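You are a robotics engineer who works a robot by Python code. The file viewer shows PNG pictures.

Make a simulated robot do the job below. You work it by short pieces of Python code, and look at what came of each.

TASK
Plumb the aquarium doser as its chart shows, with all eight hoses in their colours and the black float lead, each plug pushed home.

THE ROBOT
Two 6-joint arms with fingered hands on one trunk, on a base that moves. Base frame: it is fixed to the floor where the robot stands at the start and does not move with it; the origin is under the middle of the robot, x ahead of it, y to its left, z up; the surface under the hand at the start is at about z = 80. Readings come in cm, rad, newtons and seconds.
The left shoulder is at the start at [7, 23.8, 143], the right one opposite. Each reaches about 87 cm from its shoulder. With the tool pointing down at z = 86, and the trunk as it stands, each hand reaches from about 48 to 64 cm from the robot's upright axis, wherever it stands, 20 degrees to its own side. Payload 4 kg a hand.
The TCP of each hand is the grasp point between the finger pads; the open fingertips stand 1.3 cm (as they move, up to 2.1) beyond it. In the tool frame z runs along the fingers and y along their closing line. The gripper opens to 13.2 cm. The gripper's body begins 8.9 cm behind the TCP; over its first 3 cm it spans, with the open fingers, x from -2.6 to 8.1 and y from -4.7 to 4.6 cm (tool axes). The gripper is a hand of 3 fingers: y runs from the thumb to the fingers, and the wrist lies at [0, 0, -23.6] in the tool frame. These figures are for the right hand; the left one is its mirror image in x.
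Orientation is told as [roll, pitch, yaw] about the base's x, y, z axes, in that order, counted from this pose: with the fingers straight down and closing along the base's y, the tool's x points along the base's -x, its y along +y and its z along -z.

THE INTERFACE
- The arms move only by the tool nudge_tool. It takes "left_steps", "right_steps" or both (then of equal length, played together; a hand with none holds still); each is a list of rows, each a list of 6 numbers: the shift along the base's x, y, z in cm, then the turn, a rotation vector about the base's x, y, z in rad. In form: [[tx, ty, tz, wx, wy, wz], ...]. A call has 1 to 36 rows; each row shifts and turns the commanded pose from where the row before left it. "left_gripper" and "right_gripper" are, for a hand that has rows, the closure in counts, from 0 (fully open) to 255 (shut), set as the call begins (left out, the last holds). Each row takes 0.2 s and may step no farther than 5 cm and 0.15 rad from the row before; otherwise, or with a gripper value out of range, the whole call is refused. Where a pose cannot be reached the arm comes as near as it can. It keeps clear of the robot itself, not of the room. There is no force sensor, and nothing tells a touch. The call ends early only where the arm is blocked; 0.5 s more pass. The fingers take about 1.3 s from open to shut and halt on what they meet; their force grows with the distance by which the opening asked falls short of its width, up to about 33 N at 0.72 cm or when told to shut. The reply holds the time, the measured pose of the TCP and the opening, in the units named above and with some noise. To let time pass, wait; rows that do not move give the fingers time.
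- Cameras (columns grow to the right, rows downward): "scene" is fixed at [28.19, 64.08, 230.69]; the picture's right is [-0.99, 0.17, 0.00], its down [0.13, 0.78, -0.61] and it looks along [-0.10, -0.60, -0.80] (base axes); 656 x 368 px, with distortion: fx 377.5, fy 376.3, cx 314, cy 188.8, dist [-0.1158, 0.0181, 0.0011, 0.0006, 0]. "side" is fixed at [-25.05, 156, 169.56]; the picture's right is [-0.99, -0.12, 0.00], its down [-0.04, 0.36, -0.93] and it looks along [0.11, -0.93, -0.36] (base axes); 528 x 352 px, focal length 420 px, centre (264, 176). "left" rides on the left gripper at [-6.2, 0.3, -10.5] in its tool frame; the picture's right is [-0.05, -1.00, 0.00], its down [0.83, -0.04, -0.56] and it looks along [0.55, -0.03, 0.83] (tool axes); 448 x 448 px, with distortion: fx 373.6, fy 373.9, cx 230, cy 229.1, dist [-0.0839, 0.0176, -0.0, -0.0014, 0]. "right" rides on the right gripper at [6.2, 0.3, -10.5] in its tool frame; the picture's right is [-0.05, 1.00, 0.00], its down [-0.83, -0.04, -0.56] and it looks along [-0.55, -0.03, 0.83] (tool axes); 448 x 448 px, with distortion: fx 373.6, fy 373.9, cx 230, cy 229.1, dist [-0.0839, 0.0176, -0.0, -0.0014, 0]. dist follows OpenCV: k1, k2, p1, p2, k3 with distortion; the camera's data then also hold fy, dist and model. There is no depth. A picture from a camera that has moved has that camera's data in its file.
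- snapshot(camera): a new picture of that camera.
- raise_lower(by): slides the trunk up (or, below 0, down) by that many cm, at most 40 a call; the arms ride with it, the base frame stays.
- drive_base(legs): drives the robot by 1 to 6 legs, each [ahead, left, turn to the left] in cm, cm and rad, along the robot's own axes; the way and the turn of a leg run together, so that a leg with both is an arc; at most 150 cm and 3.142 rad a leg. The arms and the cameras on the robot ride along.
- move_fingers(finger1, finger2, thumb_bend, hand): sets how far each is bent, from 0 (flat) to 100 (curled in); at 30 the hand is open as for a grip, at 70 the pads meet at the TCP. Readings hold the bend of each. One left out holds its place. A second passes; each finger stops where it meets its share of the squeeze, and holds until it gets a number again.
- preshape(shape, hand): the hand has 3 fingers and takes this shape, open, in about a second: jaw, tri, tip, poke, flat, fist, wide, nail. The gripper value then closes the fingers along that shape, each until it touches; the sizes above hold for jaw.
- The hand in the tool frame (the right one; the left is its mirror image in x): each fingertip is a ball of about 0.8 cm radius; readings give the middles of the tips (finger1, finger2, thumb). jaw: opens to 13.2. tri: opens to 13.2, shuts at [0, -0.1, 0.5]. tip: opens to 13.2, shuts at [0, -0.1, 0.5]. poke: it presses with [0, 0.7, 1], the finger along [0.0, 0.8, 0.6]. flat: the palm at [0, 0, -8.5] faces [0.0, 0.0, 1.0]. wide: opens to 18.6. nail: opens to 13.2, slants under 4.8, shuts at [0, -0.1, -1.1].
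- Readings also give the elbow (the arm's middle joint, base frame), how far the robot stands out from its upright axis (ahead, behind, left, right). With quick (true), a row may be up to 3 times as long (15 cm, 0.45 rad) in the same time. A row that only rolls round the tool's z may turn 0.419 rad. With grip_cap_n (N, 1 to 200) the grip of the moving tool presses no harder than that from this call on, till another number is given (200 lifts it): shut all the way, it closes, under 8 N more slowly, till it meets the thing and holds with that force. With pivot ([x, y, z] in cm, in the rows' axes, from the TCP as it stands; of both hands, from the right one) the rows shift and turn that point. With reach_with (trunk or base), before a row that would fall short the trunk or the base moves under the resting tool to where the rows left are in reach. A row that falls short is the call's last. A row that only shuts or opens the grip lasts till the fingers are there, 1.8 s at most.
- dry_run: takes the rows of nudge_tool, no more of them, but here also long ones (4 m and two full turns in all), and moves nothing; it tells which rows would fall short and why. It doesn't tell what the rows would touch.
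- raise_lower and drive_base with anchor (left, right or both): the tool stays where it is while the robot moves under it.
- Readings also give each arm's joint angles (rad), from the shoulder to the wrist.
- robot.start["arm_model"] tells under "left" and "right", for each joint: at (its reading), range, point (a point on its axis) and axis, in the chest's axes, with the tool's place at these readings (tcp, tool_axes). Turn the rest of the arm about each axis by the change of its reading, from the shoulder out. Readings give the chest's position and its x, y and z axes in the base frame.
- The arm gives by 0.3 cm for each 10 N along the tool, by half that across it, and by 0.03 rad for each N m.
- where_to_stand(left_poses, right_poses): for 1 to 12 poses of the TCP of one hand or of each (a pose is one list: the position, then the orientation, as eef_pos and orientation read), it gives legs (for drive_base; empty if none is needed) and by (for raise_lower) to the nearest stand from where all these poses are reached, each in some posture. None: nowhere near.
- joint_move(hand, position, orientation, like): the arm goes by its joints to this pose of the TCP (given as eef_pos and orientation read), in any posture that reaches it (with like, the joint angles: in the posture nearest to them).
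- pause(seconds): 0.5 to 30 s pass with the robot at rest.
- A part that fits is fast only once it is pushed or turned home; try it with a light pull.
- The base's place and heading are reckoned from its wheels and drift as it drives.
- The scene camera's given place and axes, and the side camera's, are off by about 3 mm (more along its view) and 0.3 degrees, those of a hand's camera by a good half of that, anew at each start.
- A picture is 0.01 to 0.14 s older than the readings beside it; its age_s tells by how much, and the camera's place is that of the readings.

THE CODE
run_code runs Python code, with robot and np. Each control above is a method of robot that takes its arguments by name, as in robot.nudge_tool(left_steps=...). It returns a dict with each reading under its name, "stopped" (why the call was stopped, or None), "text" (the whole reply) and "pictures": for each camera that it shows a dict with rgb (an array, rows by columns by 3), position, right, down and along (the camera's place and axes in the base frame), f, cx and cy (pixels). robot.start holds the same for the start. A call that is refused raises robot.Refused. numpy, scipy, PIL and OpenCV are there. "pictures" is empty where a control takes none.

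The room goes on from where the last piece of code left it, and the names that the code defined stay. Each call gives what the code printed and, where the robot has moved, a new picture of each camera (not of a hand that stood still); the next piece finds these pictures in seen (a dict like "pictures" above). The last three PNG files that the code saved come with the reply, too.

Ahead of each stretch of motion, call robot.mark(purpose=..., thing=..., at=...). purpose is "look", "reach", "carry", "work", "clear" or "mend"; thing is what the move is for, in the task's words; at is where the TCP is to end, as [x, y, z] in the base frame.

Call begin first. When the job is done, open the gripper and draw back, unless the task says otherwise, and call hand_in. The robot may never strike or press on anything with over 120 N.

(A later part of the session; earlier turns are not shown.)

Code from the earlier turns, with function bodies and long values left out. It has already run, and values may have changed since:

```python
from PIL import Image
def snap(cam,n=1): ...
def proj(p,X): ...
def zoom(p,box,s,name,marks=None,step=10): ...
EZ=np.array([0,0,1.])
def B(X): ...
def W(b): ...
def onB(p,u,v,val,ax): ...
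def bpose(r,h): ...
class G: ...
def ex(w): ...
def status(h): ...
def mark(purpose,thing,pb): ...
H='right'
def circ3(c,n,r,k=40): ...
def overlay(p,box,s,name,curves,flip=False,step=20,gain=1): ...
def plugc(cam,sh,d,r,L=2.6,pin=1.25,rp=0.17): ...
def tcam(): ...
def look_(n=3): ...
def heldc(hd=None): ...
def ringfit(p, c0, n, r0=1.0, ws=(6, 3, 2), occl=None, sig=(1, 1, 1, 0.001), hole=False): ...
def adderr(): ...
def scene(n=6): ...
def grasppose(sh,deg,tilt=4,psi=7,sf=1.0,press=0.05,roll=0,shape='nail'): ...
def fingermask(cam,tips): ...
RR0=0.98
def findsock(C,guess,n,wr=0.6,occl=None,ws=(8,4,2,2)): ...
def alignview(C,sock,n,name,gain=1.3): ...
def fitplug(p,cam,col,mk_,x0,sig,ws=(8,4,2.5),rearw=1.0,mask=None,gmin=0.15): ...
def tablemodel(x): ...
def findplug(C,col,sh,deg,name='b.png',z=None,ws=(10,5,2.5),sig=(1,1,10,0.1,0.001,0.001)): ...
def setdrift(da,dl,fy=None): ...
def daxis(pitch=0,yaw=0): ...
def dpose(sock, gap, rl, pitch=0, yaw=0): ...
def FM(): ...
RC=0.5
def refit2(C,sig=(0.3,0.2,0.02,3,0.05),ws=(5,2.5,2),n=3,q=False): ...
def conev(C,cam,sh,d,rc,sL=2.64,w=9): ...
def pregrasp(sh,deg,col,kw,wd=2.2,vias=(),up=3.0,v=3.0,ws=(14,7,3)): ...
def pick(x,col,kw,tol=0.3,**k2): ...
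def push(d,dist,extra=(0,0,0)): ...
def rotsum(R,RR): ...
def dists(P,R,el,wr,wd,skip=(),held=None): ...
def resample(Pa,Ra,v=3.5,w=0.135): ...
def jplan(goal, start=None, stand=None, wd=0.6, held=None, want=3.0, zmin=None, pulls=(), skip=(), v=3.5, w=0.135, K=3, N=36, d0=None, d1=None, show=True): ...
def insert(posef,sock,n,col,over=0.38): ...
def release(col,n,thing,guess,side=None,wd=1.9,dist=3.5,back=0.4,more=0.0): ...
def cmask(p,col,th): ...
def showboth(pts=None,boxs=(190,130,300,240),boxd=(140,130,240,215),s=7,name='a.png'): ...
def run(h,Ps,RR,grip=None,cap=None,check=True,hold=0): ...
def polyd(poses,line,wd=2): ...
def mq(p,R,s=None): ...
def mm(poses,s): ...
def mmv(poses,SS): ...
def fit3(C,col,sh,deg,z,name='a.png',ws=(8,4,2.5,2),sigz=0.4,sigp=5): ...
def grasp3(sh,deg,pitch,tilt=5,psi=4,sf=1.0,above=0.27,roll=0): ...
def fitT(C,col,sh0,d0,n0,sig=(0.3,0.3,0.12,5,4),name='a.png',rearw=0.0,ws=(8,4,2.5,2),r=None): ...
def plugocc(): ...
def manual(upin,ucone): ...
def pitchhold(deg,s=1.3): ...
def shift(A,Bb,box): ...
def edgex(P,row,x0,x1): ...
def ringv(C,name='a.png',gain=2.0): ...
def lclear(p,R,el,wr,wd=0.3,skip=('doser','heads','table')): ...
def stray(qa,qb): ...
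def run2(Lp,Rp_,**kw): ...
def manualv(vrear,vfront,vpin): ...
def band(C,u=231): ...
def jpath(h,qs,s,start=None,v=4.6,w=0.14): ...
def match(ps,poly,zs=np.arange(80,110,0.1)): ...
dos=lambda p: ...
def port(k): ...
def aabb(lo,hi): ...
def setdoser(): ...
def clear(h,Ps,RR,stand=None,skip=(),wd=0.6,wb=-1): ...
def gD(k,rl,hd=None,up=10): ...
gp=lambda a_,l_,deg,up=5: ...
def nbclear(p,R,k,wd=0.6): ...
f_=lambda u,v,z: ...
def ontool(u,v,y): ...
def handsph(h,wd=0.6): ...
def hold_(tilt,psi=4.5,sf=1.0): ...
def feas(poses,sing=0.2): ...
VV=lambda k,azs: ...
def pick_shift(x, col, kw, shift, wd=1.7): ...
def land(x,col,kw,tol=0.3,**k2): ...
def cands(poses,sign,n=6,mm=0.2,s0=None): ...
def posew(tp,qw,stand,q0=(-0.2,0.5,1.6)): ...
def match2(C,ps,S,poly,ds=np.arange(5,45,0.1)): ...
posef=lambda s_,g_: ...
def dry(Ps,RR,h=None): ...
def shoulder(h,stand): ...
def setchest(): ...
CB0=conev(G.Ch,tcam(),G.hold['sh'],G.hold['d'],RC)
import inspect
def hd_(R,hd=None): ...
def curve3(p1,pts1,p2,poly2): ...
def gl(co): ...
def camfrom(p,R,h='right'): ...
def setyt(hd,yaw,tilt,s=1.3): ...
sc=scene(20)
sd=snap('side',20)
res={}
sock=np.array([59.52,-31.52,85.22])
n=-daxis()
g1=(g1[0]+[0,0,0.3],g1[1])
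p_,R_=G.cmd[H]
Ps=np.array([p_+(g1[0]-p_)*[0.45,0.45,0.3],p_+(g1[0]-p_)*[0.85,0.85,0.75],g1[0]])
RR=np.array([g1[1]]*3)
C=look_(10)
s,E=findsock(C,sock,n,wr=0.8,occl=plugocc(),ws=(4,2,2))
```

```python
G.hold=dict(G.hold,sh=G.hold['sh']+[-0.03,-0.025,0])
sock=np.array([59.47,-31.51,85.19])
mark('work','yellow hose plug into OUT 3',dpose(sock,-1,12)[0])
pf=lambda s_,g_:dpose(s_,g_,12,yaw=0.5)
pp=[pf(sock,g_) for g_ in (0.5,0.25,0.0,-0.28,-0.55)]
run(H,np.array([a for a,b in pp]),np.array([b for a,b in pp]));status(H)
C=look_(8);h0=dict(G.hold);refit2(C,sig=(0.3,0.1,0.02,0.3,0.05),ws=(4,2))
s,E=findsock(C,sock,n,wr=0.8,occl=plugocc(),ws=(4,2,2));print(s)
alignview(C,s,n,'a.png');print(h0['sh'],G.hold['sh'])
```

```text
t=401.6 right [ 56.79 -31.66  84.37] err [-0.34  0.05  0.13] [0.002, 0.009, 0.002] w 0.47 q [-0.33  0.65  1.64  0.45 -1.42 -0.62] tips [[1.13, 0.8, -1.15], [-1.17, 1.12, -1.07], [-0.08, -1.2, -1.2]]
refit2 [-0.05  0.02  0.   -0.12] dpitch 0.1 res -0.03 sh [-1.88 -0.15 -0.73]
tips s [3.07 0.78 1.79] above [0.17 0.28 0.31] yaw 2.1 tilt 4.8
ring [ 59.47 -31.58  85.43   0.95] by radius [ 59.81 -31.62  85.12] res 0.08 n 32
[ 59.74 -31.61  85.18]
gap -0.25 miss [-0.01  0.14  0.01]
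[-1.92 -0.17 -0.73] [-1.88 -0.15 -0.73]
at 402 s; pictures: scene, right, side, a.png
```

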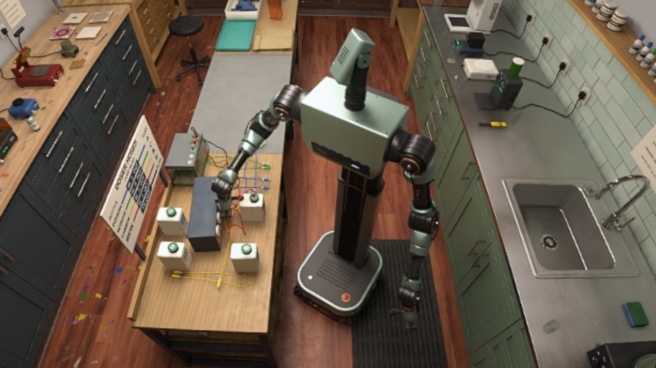

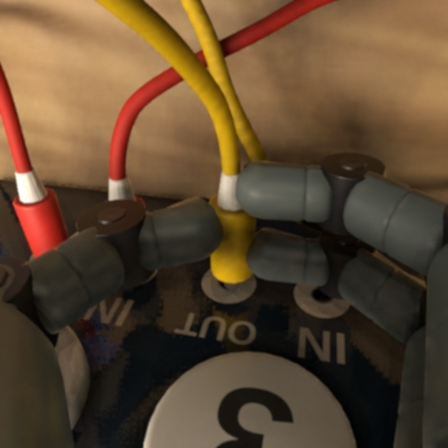

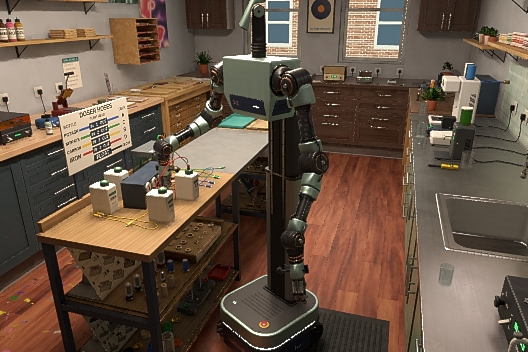

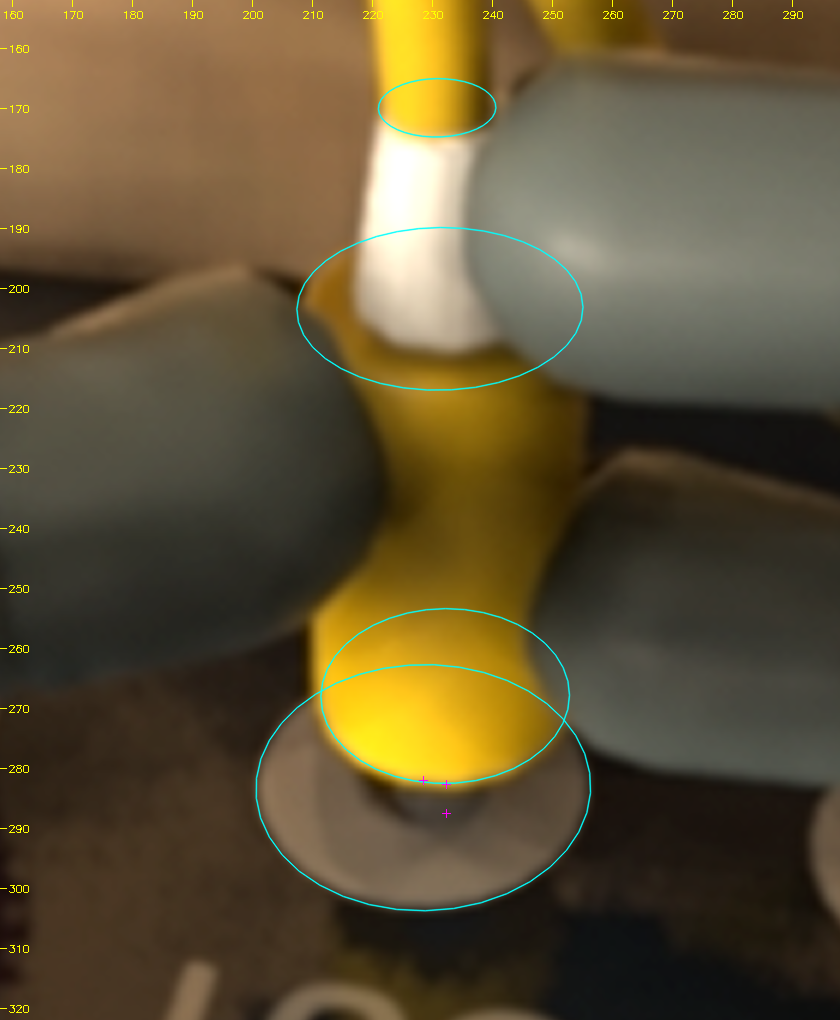

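```python
p_,R_=G.cmd[H];d_=daxis();lat=np.cross(EZ,d_)
Ps=np.array([p_-d_*0.25-lat*0.08,p_-d_*0.25-lat*0.15,p_-d_*0.05-lat*0.15,p_+d_*0.1-lat*0.15]);RR=np.array([R_]*4)
run(H,Ps,RR);status(H)
C=look_(8);refit2(C,sig=(0.3,0.1,0.02,0.3,0.05),ws=(4,2))
s,E=findsock(C,sock,n,wr=0.8,occl=plugocc(),ws=(4,2,2));print(s)
alignview(C,s,n,'a.png');
```

```text
t=406.9 right [ 56.9  -31.85  84.34] err [-0.34  0.    0.1 ] [0.0, 0.01, -0.002] w 0.28 q [-0.33  0.65  1.64  0.45 -1.42 -0.62] tips [[1.17, 0.85, -1.08], [-1.19, 1.18, -1.04], [-0.08, -1.2, -1.2]]
refit2 [-0.12 -0.02  0.   -0.12] dpitch -1.5 res 0.03 sh [-1.76 -0.16 -0.7 ]
tips s [2.99 0.65 1.68] above [0.06 0.28 0.31] yaw 2.2 tilt 6.3
ring [ 59.47 -31.61  85.42   0.95] by radius [ 59.8  -31.65  85.12] res 0.08 n 30
[ 59.73 -31.64  85.18]
gap -0.24 miss [ 0.   -0.01 -0.04]
at 407 s; pictures: scene, side, a.png
```

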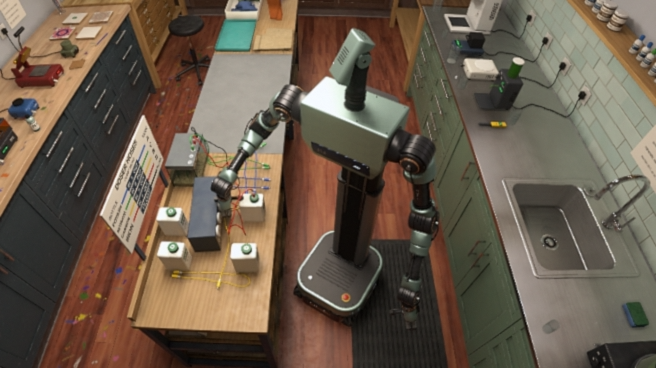

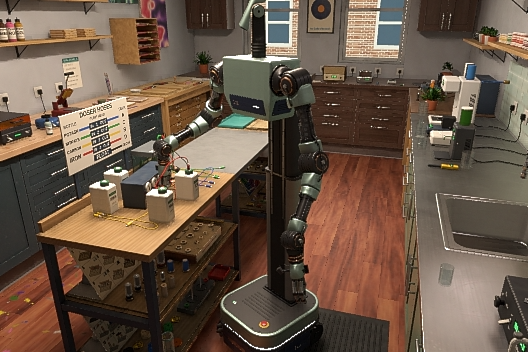

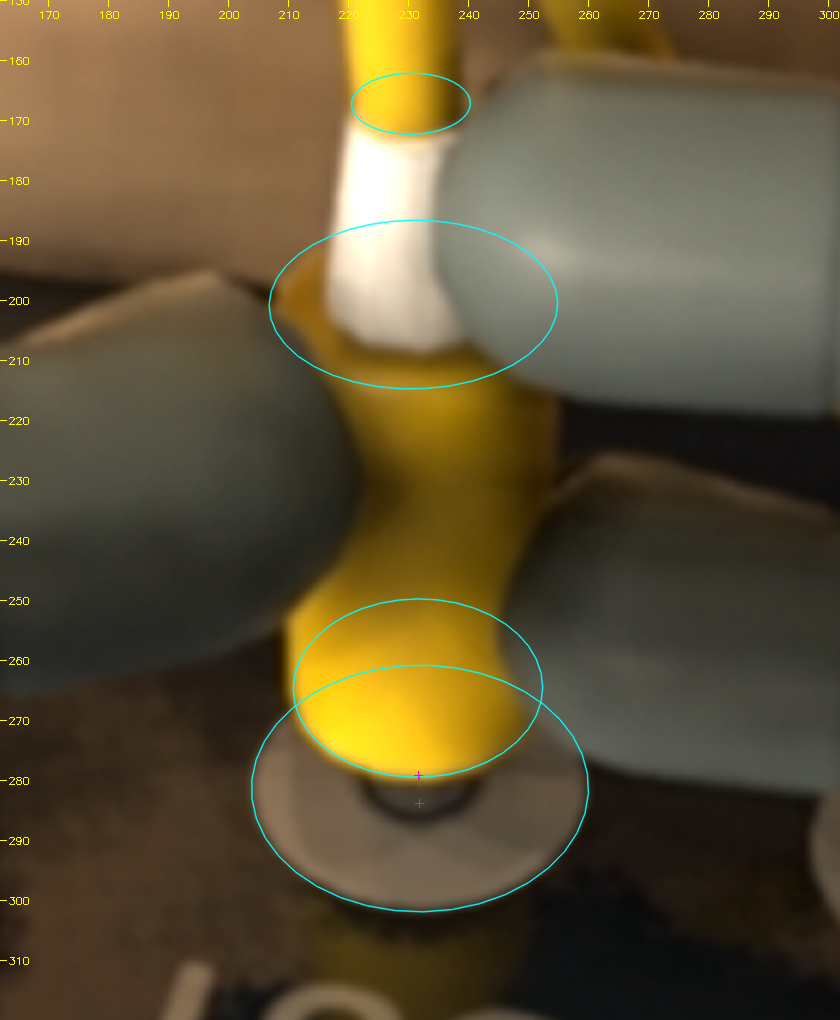

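```python
Cold=C
p_,R_=G.cmd[H]
mark('mend','yellow hose plug into OUT 3',p_-d_*0.65)
Ps=np.array([p_-d_*0.35,p_-d_*0.65]);RR=np.array([R_]*2)
run(H,Ps,RR);status(H);adderr()
C=look_(12);refit2(C,sig=(0.3,0.1,0.02,0.3,0.05),ws=(4,2))
s,E=findsock(C,sock,n,wr=0.8,occl=plugocc(),ws=(4,2,2));print(s)
alignview(C,s,n,'a.png');
Image.fromarray(np.hstack([overlay(x,np.array([200,250,265,315]),9,None,[],gain=2.0,step=10) for x in(Cold,C)])).save('b.png')
```

```text
t=407.8 right [ 56.74 -31.83  84.32] err [0.15 0.07 0.08] [-0.001, 0.014, 0.0] w 0.26 q [-0.34  0.65  1.65  0.45 -1.42 -0.61] tips [[1.17, 0.85, -1.08], [-1.19, 1.18, -1.04], [-0.08, -1.2, -1.2]]
refit2 [-0.    0.    0.   -0.11] dpitch 0.6 res 0.02 sh [-1.76 -0.16 -0.72]
tips s [2.99 0.66 1.68] above [0.08 0.27 0.31] yaw 2.3 tilt 5.7
ring [ 59.47 -31.66  85.07   0.99] by radius [ 59.36 -31.65  85.17] res 0.06 n 32
[ 59.38 -31.65  85.15]
gap 0.03 miss [-0.    0.01  0.01]
at 408 s; pictures: scene, side, a.png, b.png
```

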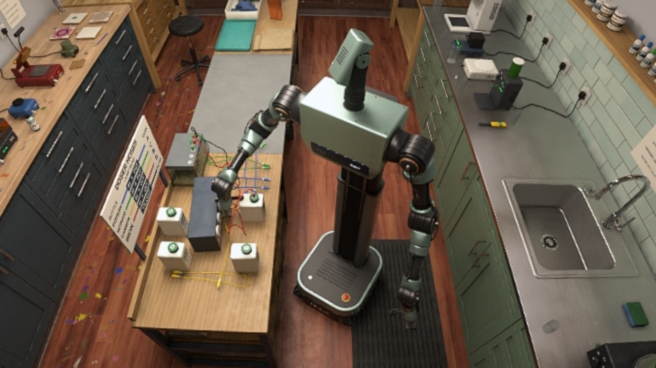

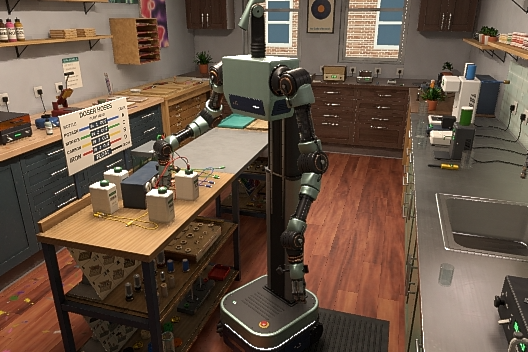

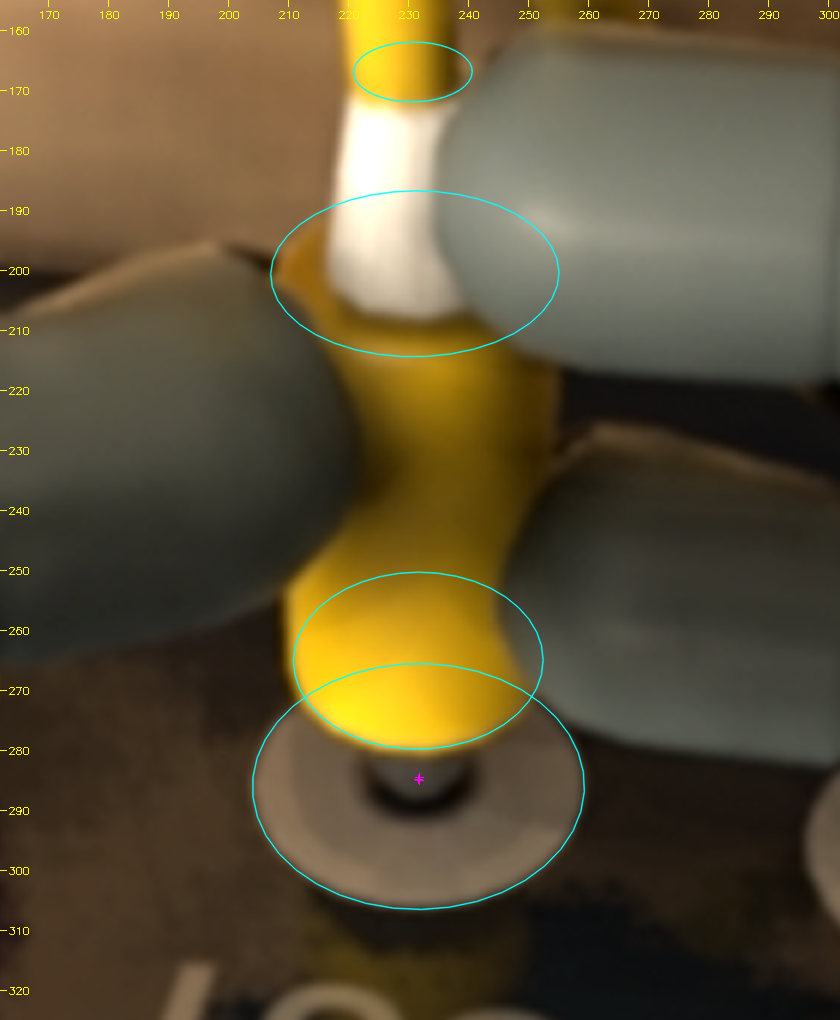

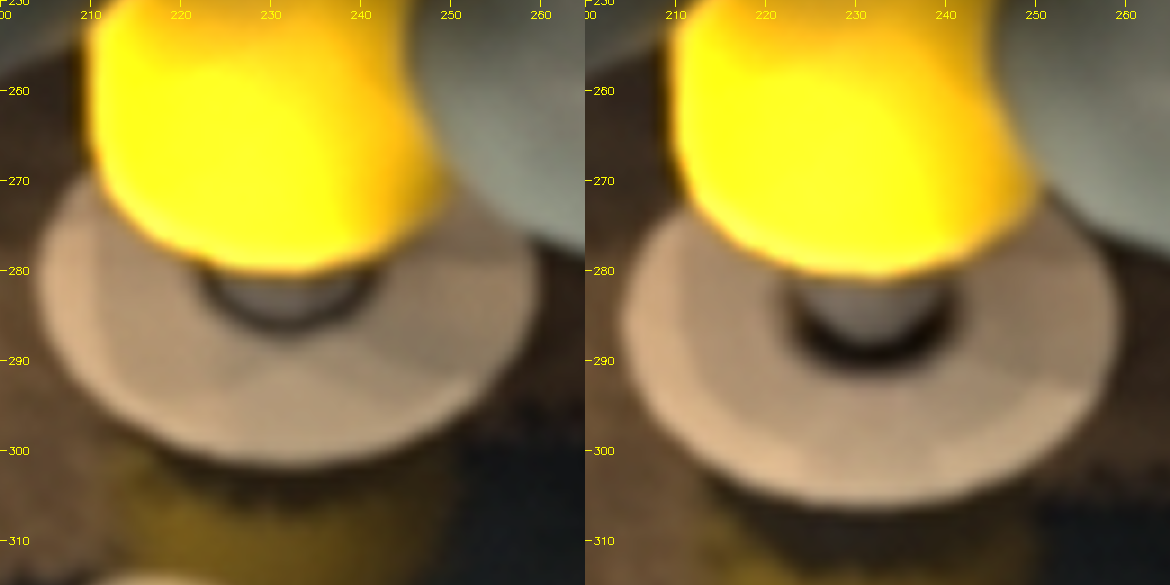

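```python
sc2=scene(20);sd2=snap('side',20)
Image.fromarray(np.hstack([zoom(x,(150,150,200,205),12,None,step=10) for x in(sd,sd2)])).save('a.png')
Image.fromarray(np.hstack([zoom(x,(205,175,270,235),9,None,step=10) for x in(sc,sc2)])).save('b.png')
overlay(C,np.array([0,0,448,448]),2,'c.png',[],gain=2,step=40)
p_,R_=bpose(G.r,H);L=handsph(H,0.6);Cc=p_+L[:,:3]@R_.T
for i in (9,11,13,15,16,17,18,19,35,36,52,53,54): print(i,np.round(L[i],2),np.round(Cc[i],2))
print(clear(H,[p_+d_*0.3],[R_],skip=('pI',)),nbclear(p_+d_*0.3,R_,'in4'))
print([ (edgex(x,200,258,268)) for x in (sc,sc2)])
```

```text
9 [-1.2   4.95 -4.4   1.1 ] [ 57.   -26.    87.69]
11 [-1.2   3.97 -6.5   1.  ] [ 56.93 -26.55  89.94]
13 [-1.2  3.  -8.6  1.1] [ 56.86 -27.08  92.19]
15 [ 0.  -2.4 -1.5  0.8] [ 56.88 -33.87  86.27]
16 [ 0.   -3.55 -1.8   0.95] [ 56.99 -34.93  86.8 ]
17 [ 0.   -4.45 -3.1   0.9 ] [ 56.98 -35.55  88.25]
18 [ 0.   -5.35 -4.4   1.1 ] [ 56.97 -36.17  89.71]
19 [ 0.   -4.47 -6.5   1.  ] [ 56.69 -34.91  91.58]
35 [  6.45   1.35 -10.85   0.35] [ 49.28 -29.23  94.26]
36 [  7.    -0.75 -11.6    0.35] [ 48.91 -31.19  95.38]
52 [ -4.2    1.2  -10.9    0.35] [ 59.84 -28.01  94.98]
53 [ -4.2    1.2  -12.1    0.35] [ 59.73 -27.77  96.16]
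54 [ -4.2    1.2  -13.3    0.35] [ 59.63 -27.54  97.33]
{'FR': (-0.1, 0, 35), 'cFR': (2.9, 0, 41), 'heads': (0.16, 0, 13), 'doser': (0.49, 0, 5)} -0.01
[263.19, 263.11]
at 408 s; pictures: a.png, b.png, c.png
```

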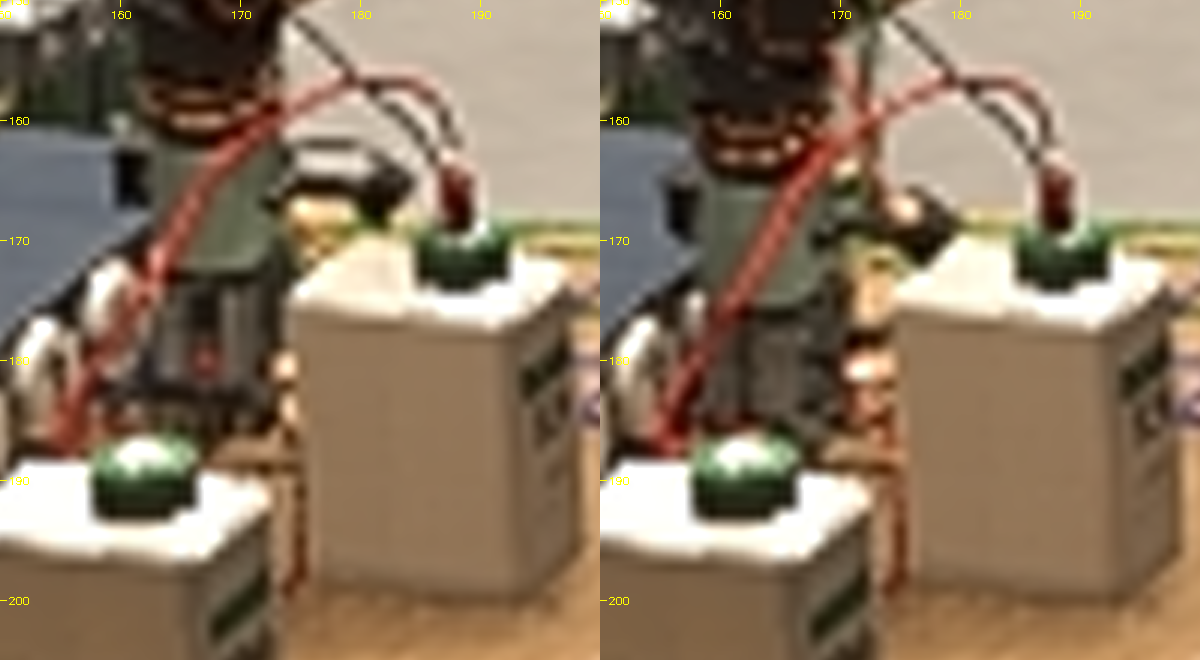

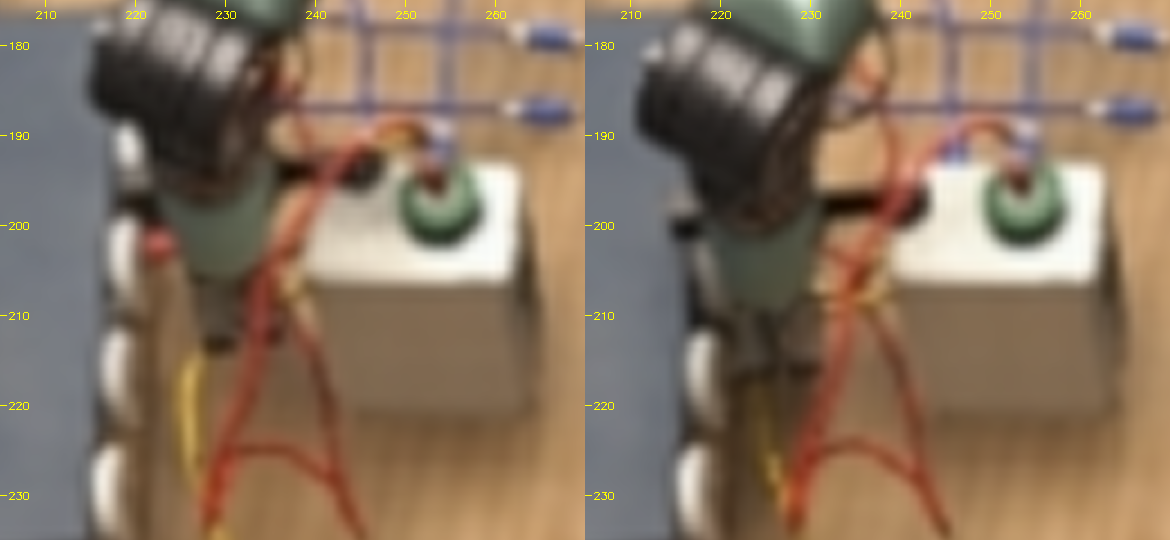

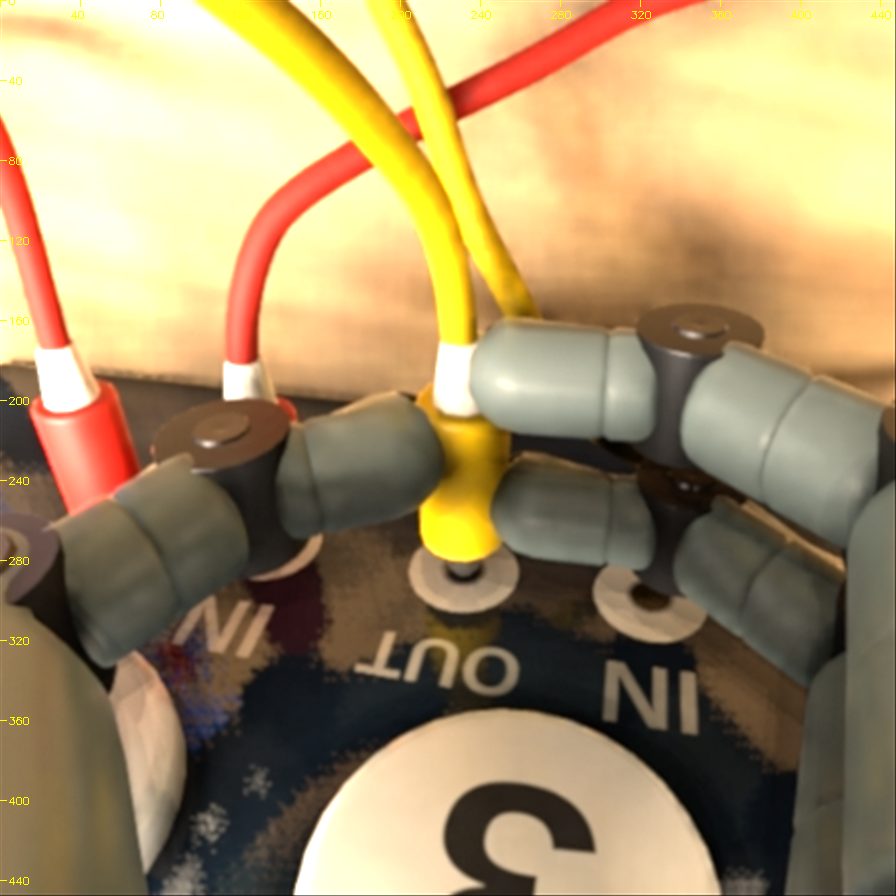

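```python
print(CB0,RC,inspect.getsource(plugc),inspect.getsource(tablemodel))
print('held',conev(C,tcam(),G.hold['sh'],G.hold['d'],RC))
s3=s.copy();sI=s3-lat*3.65;sO=s3-lat*6.9
print('red out4',conev(C,C,W(sO),W(d_),RC))
cur=plugc(C,W(sO),W(d_),0.69,2.64,0.01)+plugc(C,W(sI),W(d_),0.69,2.64,0.01)
overlay(C,np.array([0,150,180,310]),5,'a.png',cur,gain=1.5,step=10)
Image.fromarray(np.hstack([overlay(x,np.array([195,150,270,300]),6,None,[],gain=1.3,step=10) for x in(G.Ch,C)])).save('b.png')
print(np.degrees(np.arcsin((G.cmd[H][1]@G.hold['d'])[2])),np.degrees(np.arcsin((bpose(G.r,H)[1]@G.hold['d'])[2])),G.r['chest position'],{k:v for k,v in G.r.items() if 'chest' in k})
```

```text
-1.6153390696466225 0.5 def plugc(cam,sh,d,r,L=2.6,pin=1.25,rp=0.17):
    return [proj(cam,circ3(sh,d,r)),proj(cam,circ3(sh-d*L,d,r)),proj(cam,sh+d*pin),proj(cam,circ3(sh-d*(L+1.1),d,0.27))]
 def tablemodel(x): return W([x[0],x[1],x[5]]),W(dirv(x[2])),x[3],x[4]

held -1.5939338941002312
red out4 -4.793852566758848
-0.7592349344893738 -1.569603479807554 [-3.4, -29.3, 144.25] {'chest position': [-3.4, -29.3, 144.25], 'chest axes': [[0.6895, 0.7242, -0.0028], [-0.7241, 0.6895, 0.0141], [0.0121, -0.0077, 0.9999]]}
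at 408 s; pictures: a.png, b.png
```

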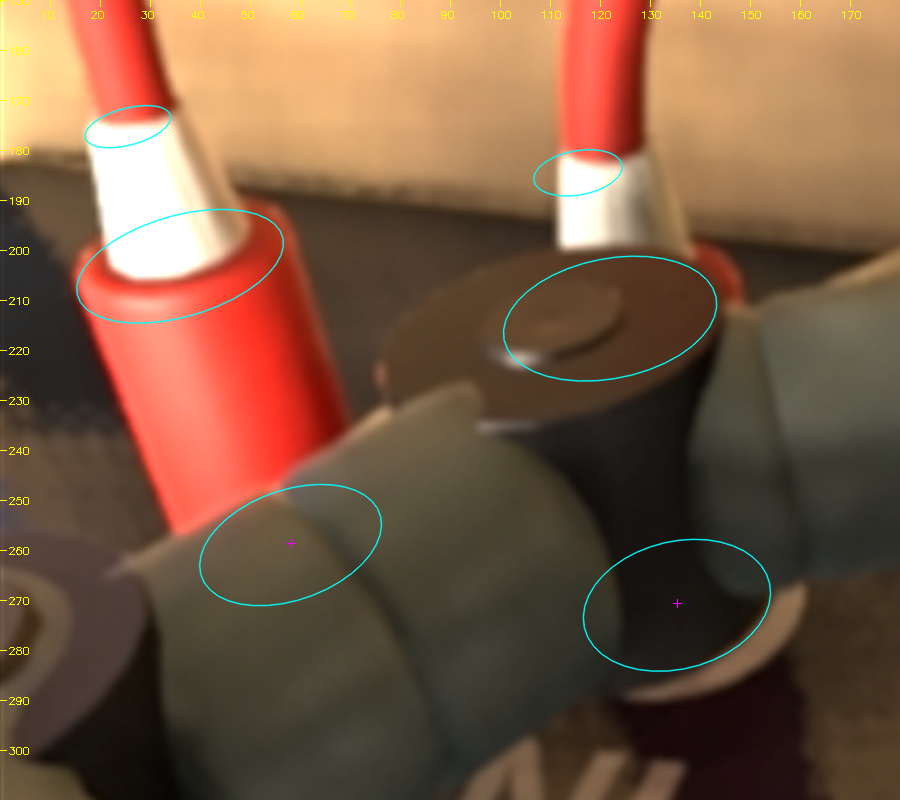

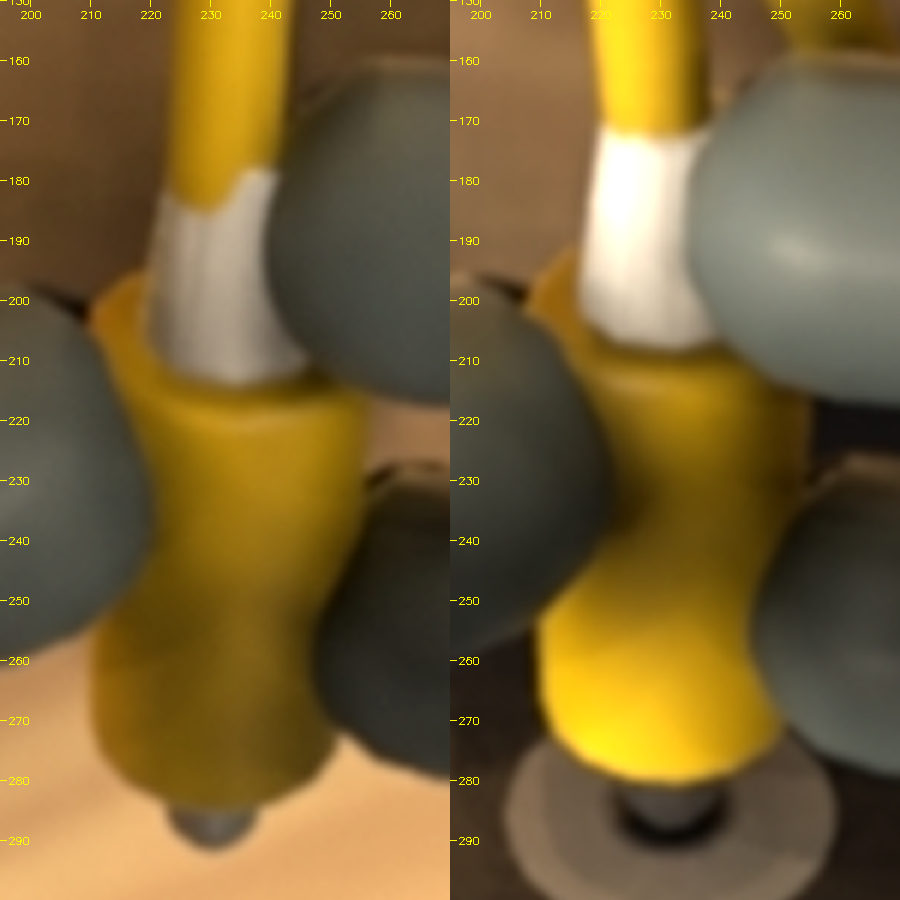

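```python
m=tablemodel(G.xd);print(G.xd)
c=proj(G.Cd,m[0]).round();print(c)
Image.fromarray(np.hstack([overlay(G.Cd,np.array([c[0]-50,c[1]-130,c[0]+50,c[1]+40]),5,None,cv,gain=1.3,step=10) for cv in([],plugc(G.Cd,m[0],m[1],m[2],m[3],1.0))])).save('a.png')
print([k for k in vars(G)])
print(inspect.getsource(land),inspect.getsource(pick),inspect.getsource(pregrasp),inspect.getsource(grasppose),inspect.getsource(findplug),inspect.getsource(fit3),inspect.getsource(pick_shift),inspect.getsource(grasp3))
```

```text
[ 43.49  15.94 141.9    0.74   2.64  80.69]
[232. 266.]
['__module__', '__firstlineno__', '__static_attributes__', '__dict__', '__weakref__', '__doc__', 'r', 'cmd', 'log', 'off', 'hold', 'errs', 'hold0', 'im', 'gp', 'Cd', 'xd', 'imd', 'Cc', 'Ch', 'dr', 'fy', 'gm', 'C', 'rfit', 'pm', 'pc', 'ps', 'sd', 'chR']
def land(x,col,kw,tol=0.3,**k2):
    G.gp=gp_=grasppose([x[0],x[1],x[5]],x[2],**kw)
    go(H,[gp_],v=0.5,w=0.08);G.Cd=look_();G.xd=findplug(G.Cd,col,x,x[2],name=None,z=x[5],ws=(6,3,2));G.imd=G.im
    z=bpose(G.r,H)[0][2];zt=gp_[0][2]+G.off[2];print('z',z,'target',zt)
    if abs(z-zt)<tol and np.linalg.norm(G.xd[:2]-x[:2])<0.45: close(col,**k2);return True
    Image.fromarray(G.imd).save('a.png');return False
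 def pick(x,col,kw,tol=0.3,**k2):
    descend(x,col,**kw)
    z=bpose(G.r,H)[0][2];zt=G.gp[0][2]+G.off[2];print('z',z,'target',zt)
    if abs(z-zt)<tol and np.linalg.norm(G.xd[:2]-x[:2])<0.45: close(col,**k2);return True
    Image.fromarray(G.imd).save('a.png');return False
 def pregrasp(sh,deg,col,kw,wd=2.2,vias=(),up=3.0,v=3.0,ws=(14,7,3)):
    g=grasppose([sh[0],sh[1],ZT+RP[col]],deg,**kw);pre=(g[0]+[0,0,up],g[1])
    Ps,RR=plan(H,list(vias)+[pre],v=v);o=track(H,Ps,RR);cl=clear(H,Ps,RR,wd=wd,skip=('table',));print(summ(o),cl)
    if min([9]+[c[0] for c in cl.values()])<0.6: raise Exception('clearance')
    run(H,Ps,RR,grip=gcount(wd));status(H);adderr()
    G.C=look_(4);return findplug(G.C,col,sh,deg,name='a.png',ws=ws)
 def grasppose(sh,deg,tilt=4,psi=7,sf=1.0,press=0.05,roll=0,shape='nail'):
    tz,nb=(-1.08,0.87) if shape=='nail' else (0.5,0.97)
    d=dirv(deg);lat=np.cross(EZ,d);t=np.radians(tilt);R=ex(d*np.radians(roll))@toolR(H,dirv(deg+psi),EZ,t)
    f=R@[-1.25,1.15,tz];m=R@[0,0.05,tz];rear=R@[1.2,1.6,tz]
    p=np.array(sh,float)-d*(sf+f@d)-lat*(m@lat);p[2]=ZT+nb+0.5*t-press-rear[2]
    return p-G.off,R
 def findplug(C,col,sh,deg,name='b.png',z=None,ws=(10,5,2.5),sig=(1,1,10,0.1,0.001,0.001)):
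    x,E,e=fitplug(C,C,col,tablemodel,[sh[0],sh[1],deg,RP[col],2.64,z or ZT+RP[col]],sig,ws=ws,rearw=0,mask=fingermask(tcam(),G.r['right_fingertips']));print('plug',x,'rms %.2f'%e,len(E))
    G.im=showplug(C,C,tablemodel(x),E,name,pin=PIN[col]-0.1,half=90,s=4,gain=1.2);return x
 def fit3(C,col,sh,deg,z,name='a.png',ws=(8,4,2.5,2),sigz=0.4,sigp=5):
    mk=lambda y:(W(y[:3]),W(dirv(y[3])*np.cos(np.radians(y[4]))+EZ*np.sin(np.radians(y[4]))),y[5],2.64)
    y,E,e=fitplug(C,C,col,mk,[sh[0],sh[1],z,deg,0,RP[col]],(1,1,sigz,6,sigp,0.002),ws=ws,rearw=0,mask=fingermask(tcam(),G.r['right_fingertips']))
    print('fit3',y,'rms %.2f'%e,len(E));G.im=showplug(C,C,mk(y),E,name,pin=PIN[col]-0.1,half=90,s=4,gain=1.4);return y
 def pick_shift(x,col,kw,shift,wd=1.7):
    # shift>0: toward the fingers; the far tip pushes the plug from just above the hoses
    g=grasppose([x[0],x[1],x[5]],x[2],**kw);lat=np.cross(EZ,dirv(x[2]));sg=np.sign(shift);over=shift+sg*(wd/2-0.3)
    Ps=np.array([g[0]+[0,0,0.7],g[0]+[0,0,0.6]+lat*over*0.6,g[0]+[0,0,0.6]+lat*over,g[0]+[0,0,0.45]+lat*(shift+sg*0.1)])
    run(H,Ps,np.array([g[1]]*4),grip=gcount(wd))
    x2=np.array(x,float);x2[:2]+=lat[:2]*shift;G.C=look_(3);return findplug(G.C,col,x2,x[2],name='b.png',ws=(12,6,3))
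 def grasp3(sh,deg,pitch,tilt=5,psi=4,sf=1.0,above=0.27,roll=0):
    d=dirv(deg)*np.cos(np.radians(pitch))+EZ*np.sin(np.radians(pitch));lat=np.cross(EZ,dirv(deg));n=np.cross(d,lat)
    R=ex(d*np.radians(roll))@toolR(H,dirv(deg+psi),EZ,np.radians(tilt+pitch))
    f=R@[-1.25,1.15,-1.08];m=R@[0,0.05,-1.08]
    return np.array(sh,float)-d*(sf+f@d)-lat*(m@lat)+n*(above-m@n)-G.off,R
at 408 s; pictures: a.png
```

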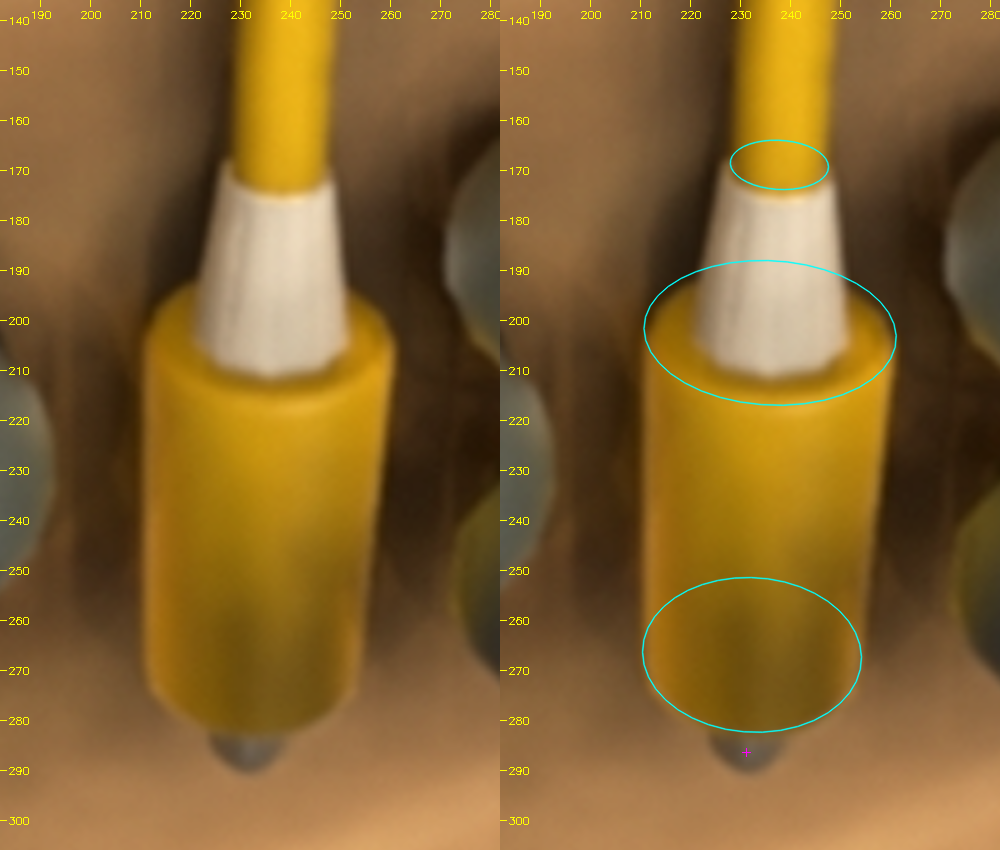

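```python
p_,R_=G.cmd[H]
mark('work','yellow hose plug into OUT 3',p_+d_*1.3)
Ps=np.array([p_+EZ*0.07,p_+EZ*0.07+d_*0.25,p_+EZ*0.07+d_*0.5,p_+EZ*0.07+d_*0.7]);RR=np.array([R_]*4)
run(H,Ps,RR);status(H)
C=look_(10);refit2(C,sig=(0.3,0.1,0.02,0.3,0.05),ws=(4,2))
s,E=findsock(C,sock,n,wr=0.8,occl=plugocc(),ws=(4,2,2));print(s)
alignview(C,s,n,'a.png');
Image.fromarray(np.hstack([overlay(x,np.array([200,250,265,315]),9,None,[],gain=2.0,step=10) for x in(Cold,C)])).save('b.png')
```

```text
t=408.8 right [ 57.13 -31.77  84.49] err [-0.16  0.08  0.18] [-0.001, 0.007, -0.001] w 0.25 q [-0.34  0.66  1.64  0.45 -1.41 -0.62] tips [[1.17, 0.85, -1.08], [-1.19, 1.18, -1.04], [-0.08, -1.2, -1.2]]
refit2 [-0.02  0.    0.   -0.12] dpitch -0.8 res 0.01 sh [-1.75 -0.16 -0.7 ]
tips s [2.99 0.65 1.67] above [0.05 0.28 0.31] yaw 2.5 tilt 6.5
ring [ 59.47 -31.57  85.47   0.95] by radius [ 59.79 -31.61  85.17] res 0.07 n 29
[ 59.73 -31.6   85.23]
gap -0.31 miss [ 0.   -0.02 -0.03]
at 409 s; pictures: scene, right, side, a.png, b.png
```

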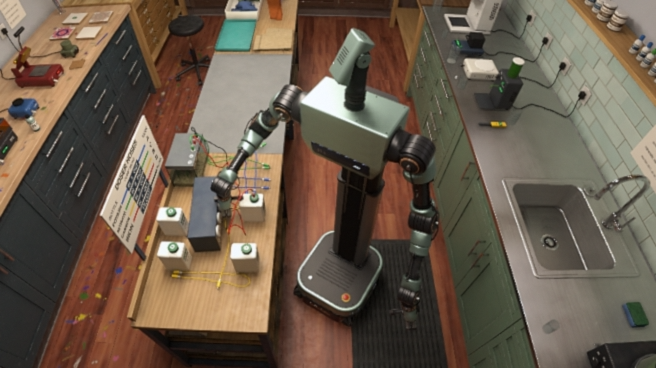

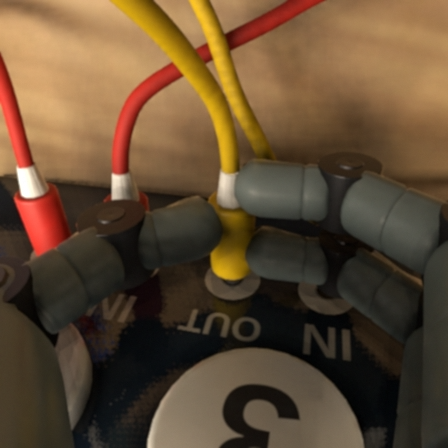

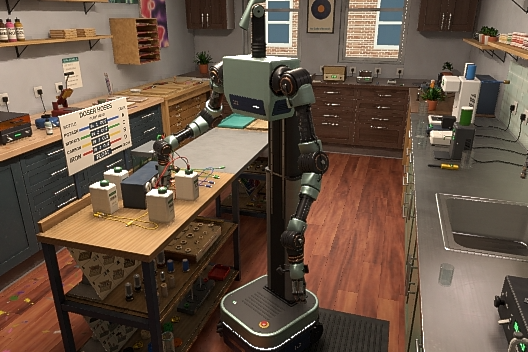

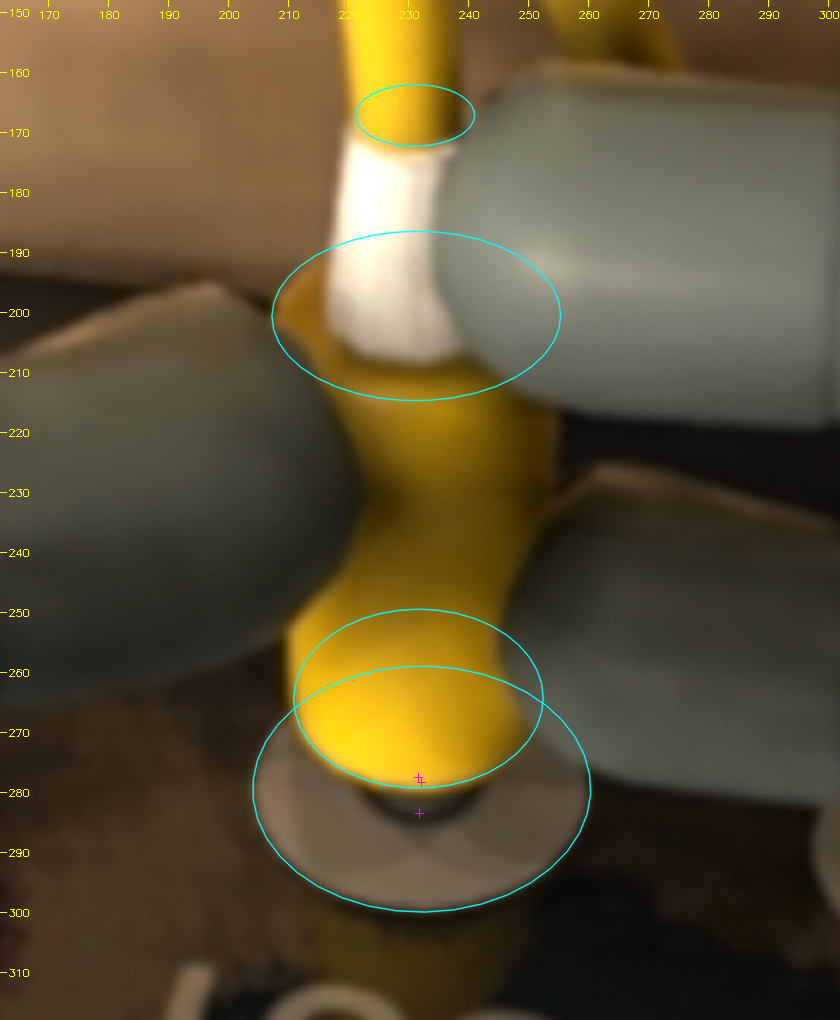

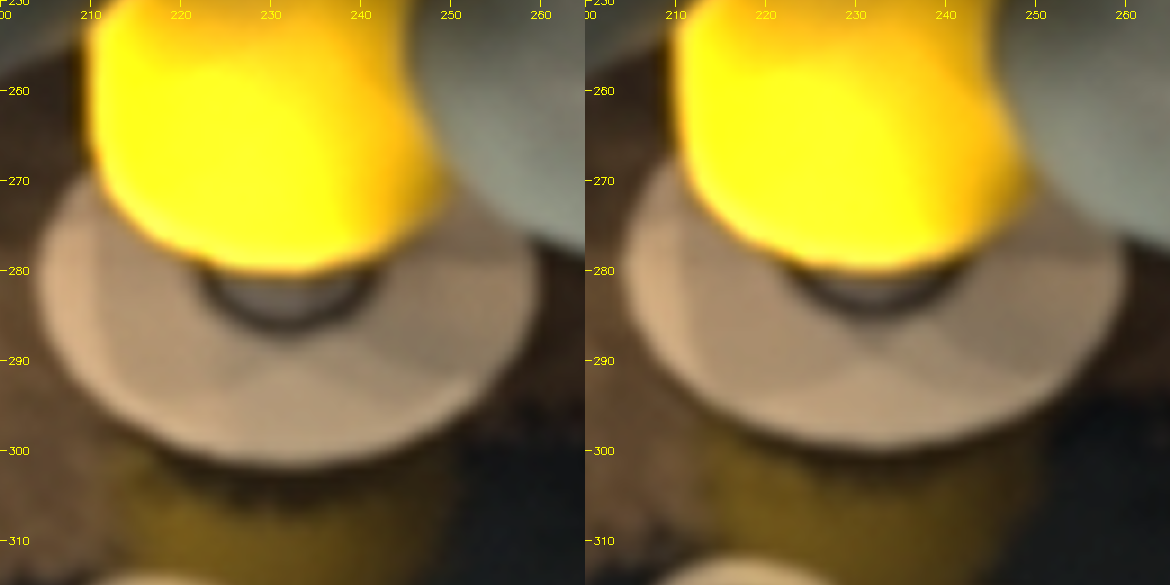

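```python
def ringy(C):
    x,E,e=ringfit(C,s,n,RR0,sig=[0.001,1,1,0.2],ws=(6,3,2),occl=plugocc());return np.round(proj(C,W(x[:3])),2)
print(ringy(C))
push(d_,0.3)
C=look_(10);refit2(C,sig=(0.3,0.1,0.02,0.3,0.05),ws=(4,2))
s,E=findsock(C,s,n,wr=0.8,occl=plugocc(),ws=(4,2,2));print(s,ringy(C))
alignview(C,s,n,'a.png');
```

```text
[232.2  278.26]
t=409.6 right [ 57.21 -31.84  84.43] err [-0.38 -0.01  0.12] [0.001, 0.007, -0.001] w 0.25 q [-0.33  0.66  1.63  0.45 -1.41 -0.62] tips [[1.17, 0.85, -1.08], [-1.19, 1.18, -1.04], [-0.08, -1.2, -1.2]]
refit2 [-0.01  0.01  0.   -0.12] dpitch -0.2 res -0.08 sh [-1.75 -0.15 -0.69]
tips s [2.98 0.65 1.67] above [0.05 0.29 0.31] yaw 2.6 tilt 6.7
ring [ 59.73 -31.56  85.36   0.96] by radius [ 59.91 -31.58  85.19] res 0.05 n 26
[ 59.87 -31.58  85.22] [232.63 275.02]
gap -0.46 miss [ 0.   -0.03 -0.02]
at 410 s; pictures: scene, side, a.png
```

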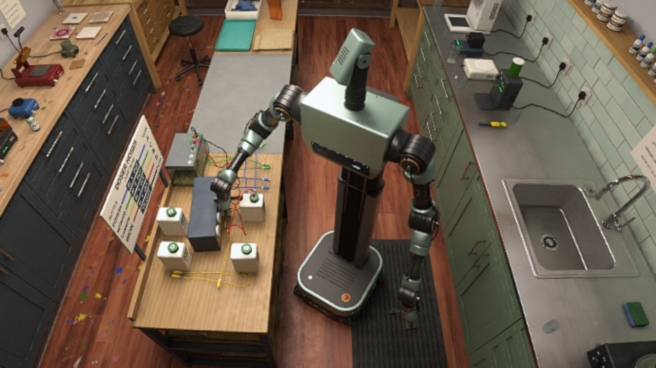

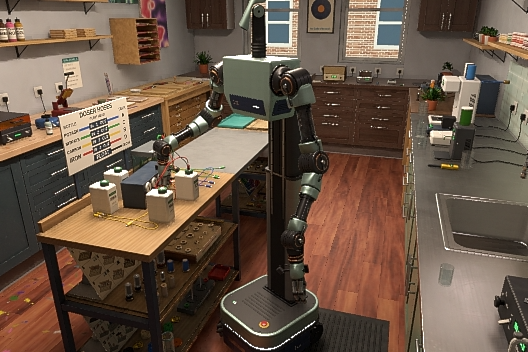

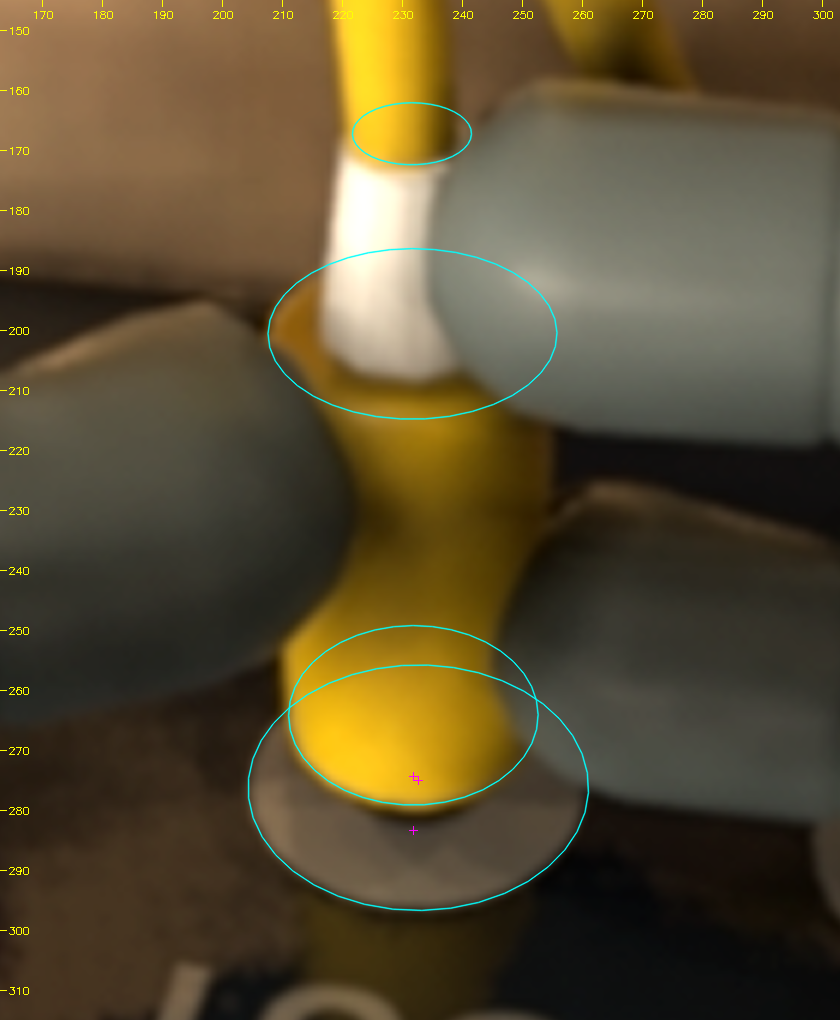

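```python
def rpush(piv,rotv,d,dist,nr=2,extra=(0,0,0)):
    p,R=G.cmd[H];Ps=[];RR=[]
    for i in range(1,nr+1):
        E_=ex(np.array(rotv,float)*i/nr);Ps.append(piv+E_@(p-piv)+(np.array(d)*dist+np.array(extra,float))*i/nr);RR.append(E_@R)
    run(H,np.array(Ps),np.array(RR),hold=1);status(H)
rpush(s.copy(),-lat*np.radians(1.5),d_,0.25)
C=look_(10);refit2(C,sig=(0.3,0.1,0.02,0.3,0.05),ws=(4,2))
s,E=findsock(C,s,n,wr=0.8,occl=plugocc(),ws=(4,2,2));print(s,ringy(C))
alignview(C,s,n,'a.png');
sc2=scene(10);print(edgex(sc2,200,258,268),edgex(sc2,215,186,200),edgex(sc,215,186,200))
```

```text
t=410.3 right [ 57.43 -31.86  84.47] err [-0.44 -0.05  0.22] [0.002, 0.021, 0.002] w 0.19 q [-0.34  0.66  1.64  0.45 -1.4  -0.61] tips [[1.17, 0.85, -1.08], [-1.19, 1.13, -0.92], [0.01, -1.22, -1.12]]
refit2 [-0.04  0.02 -0.   -0.08] dpitch -2.4 res -0.17 sh [-1.69 -0.13 -0.63]
tips s [2.94 0.6  1.71] above [-0.01  0.2   0.21] yaw 2.7 tilt 9.1
ring [ 59.87 -31.56  85.13   0.97] by radius [ 59.93 -31.56  85.08] res 0.06 n 25
[ 59.92 -31.56  85.09] [233.78 268.2 ]
gap -0.62 miss [ 0.   -0.05  0.03]
263.07 189.47 189.46
at 410 s; pictures: scene, side, a.png
```

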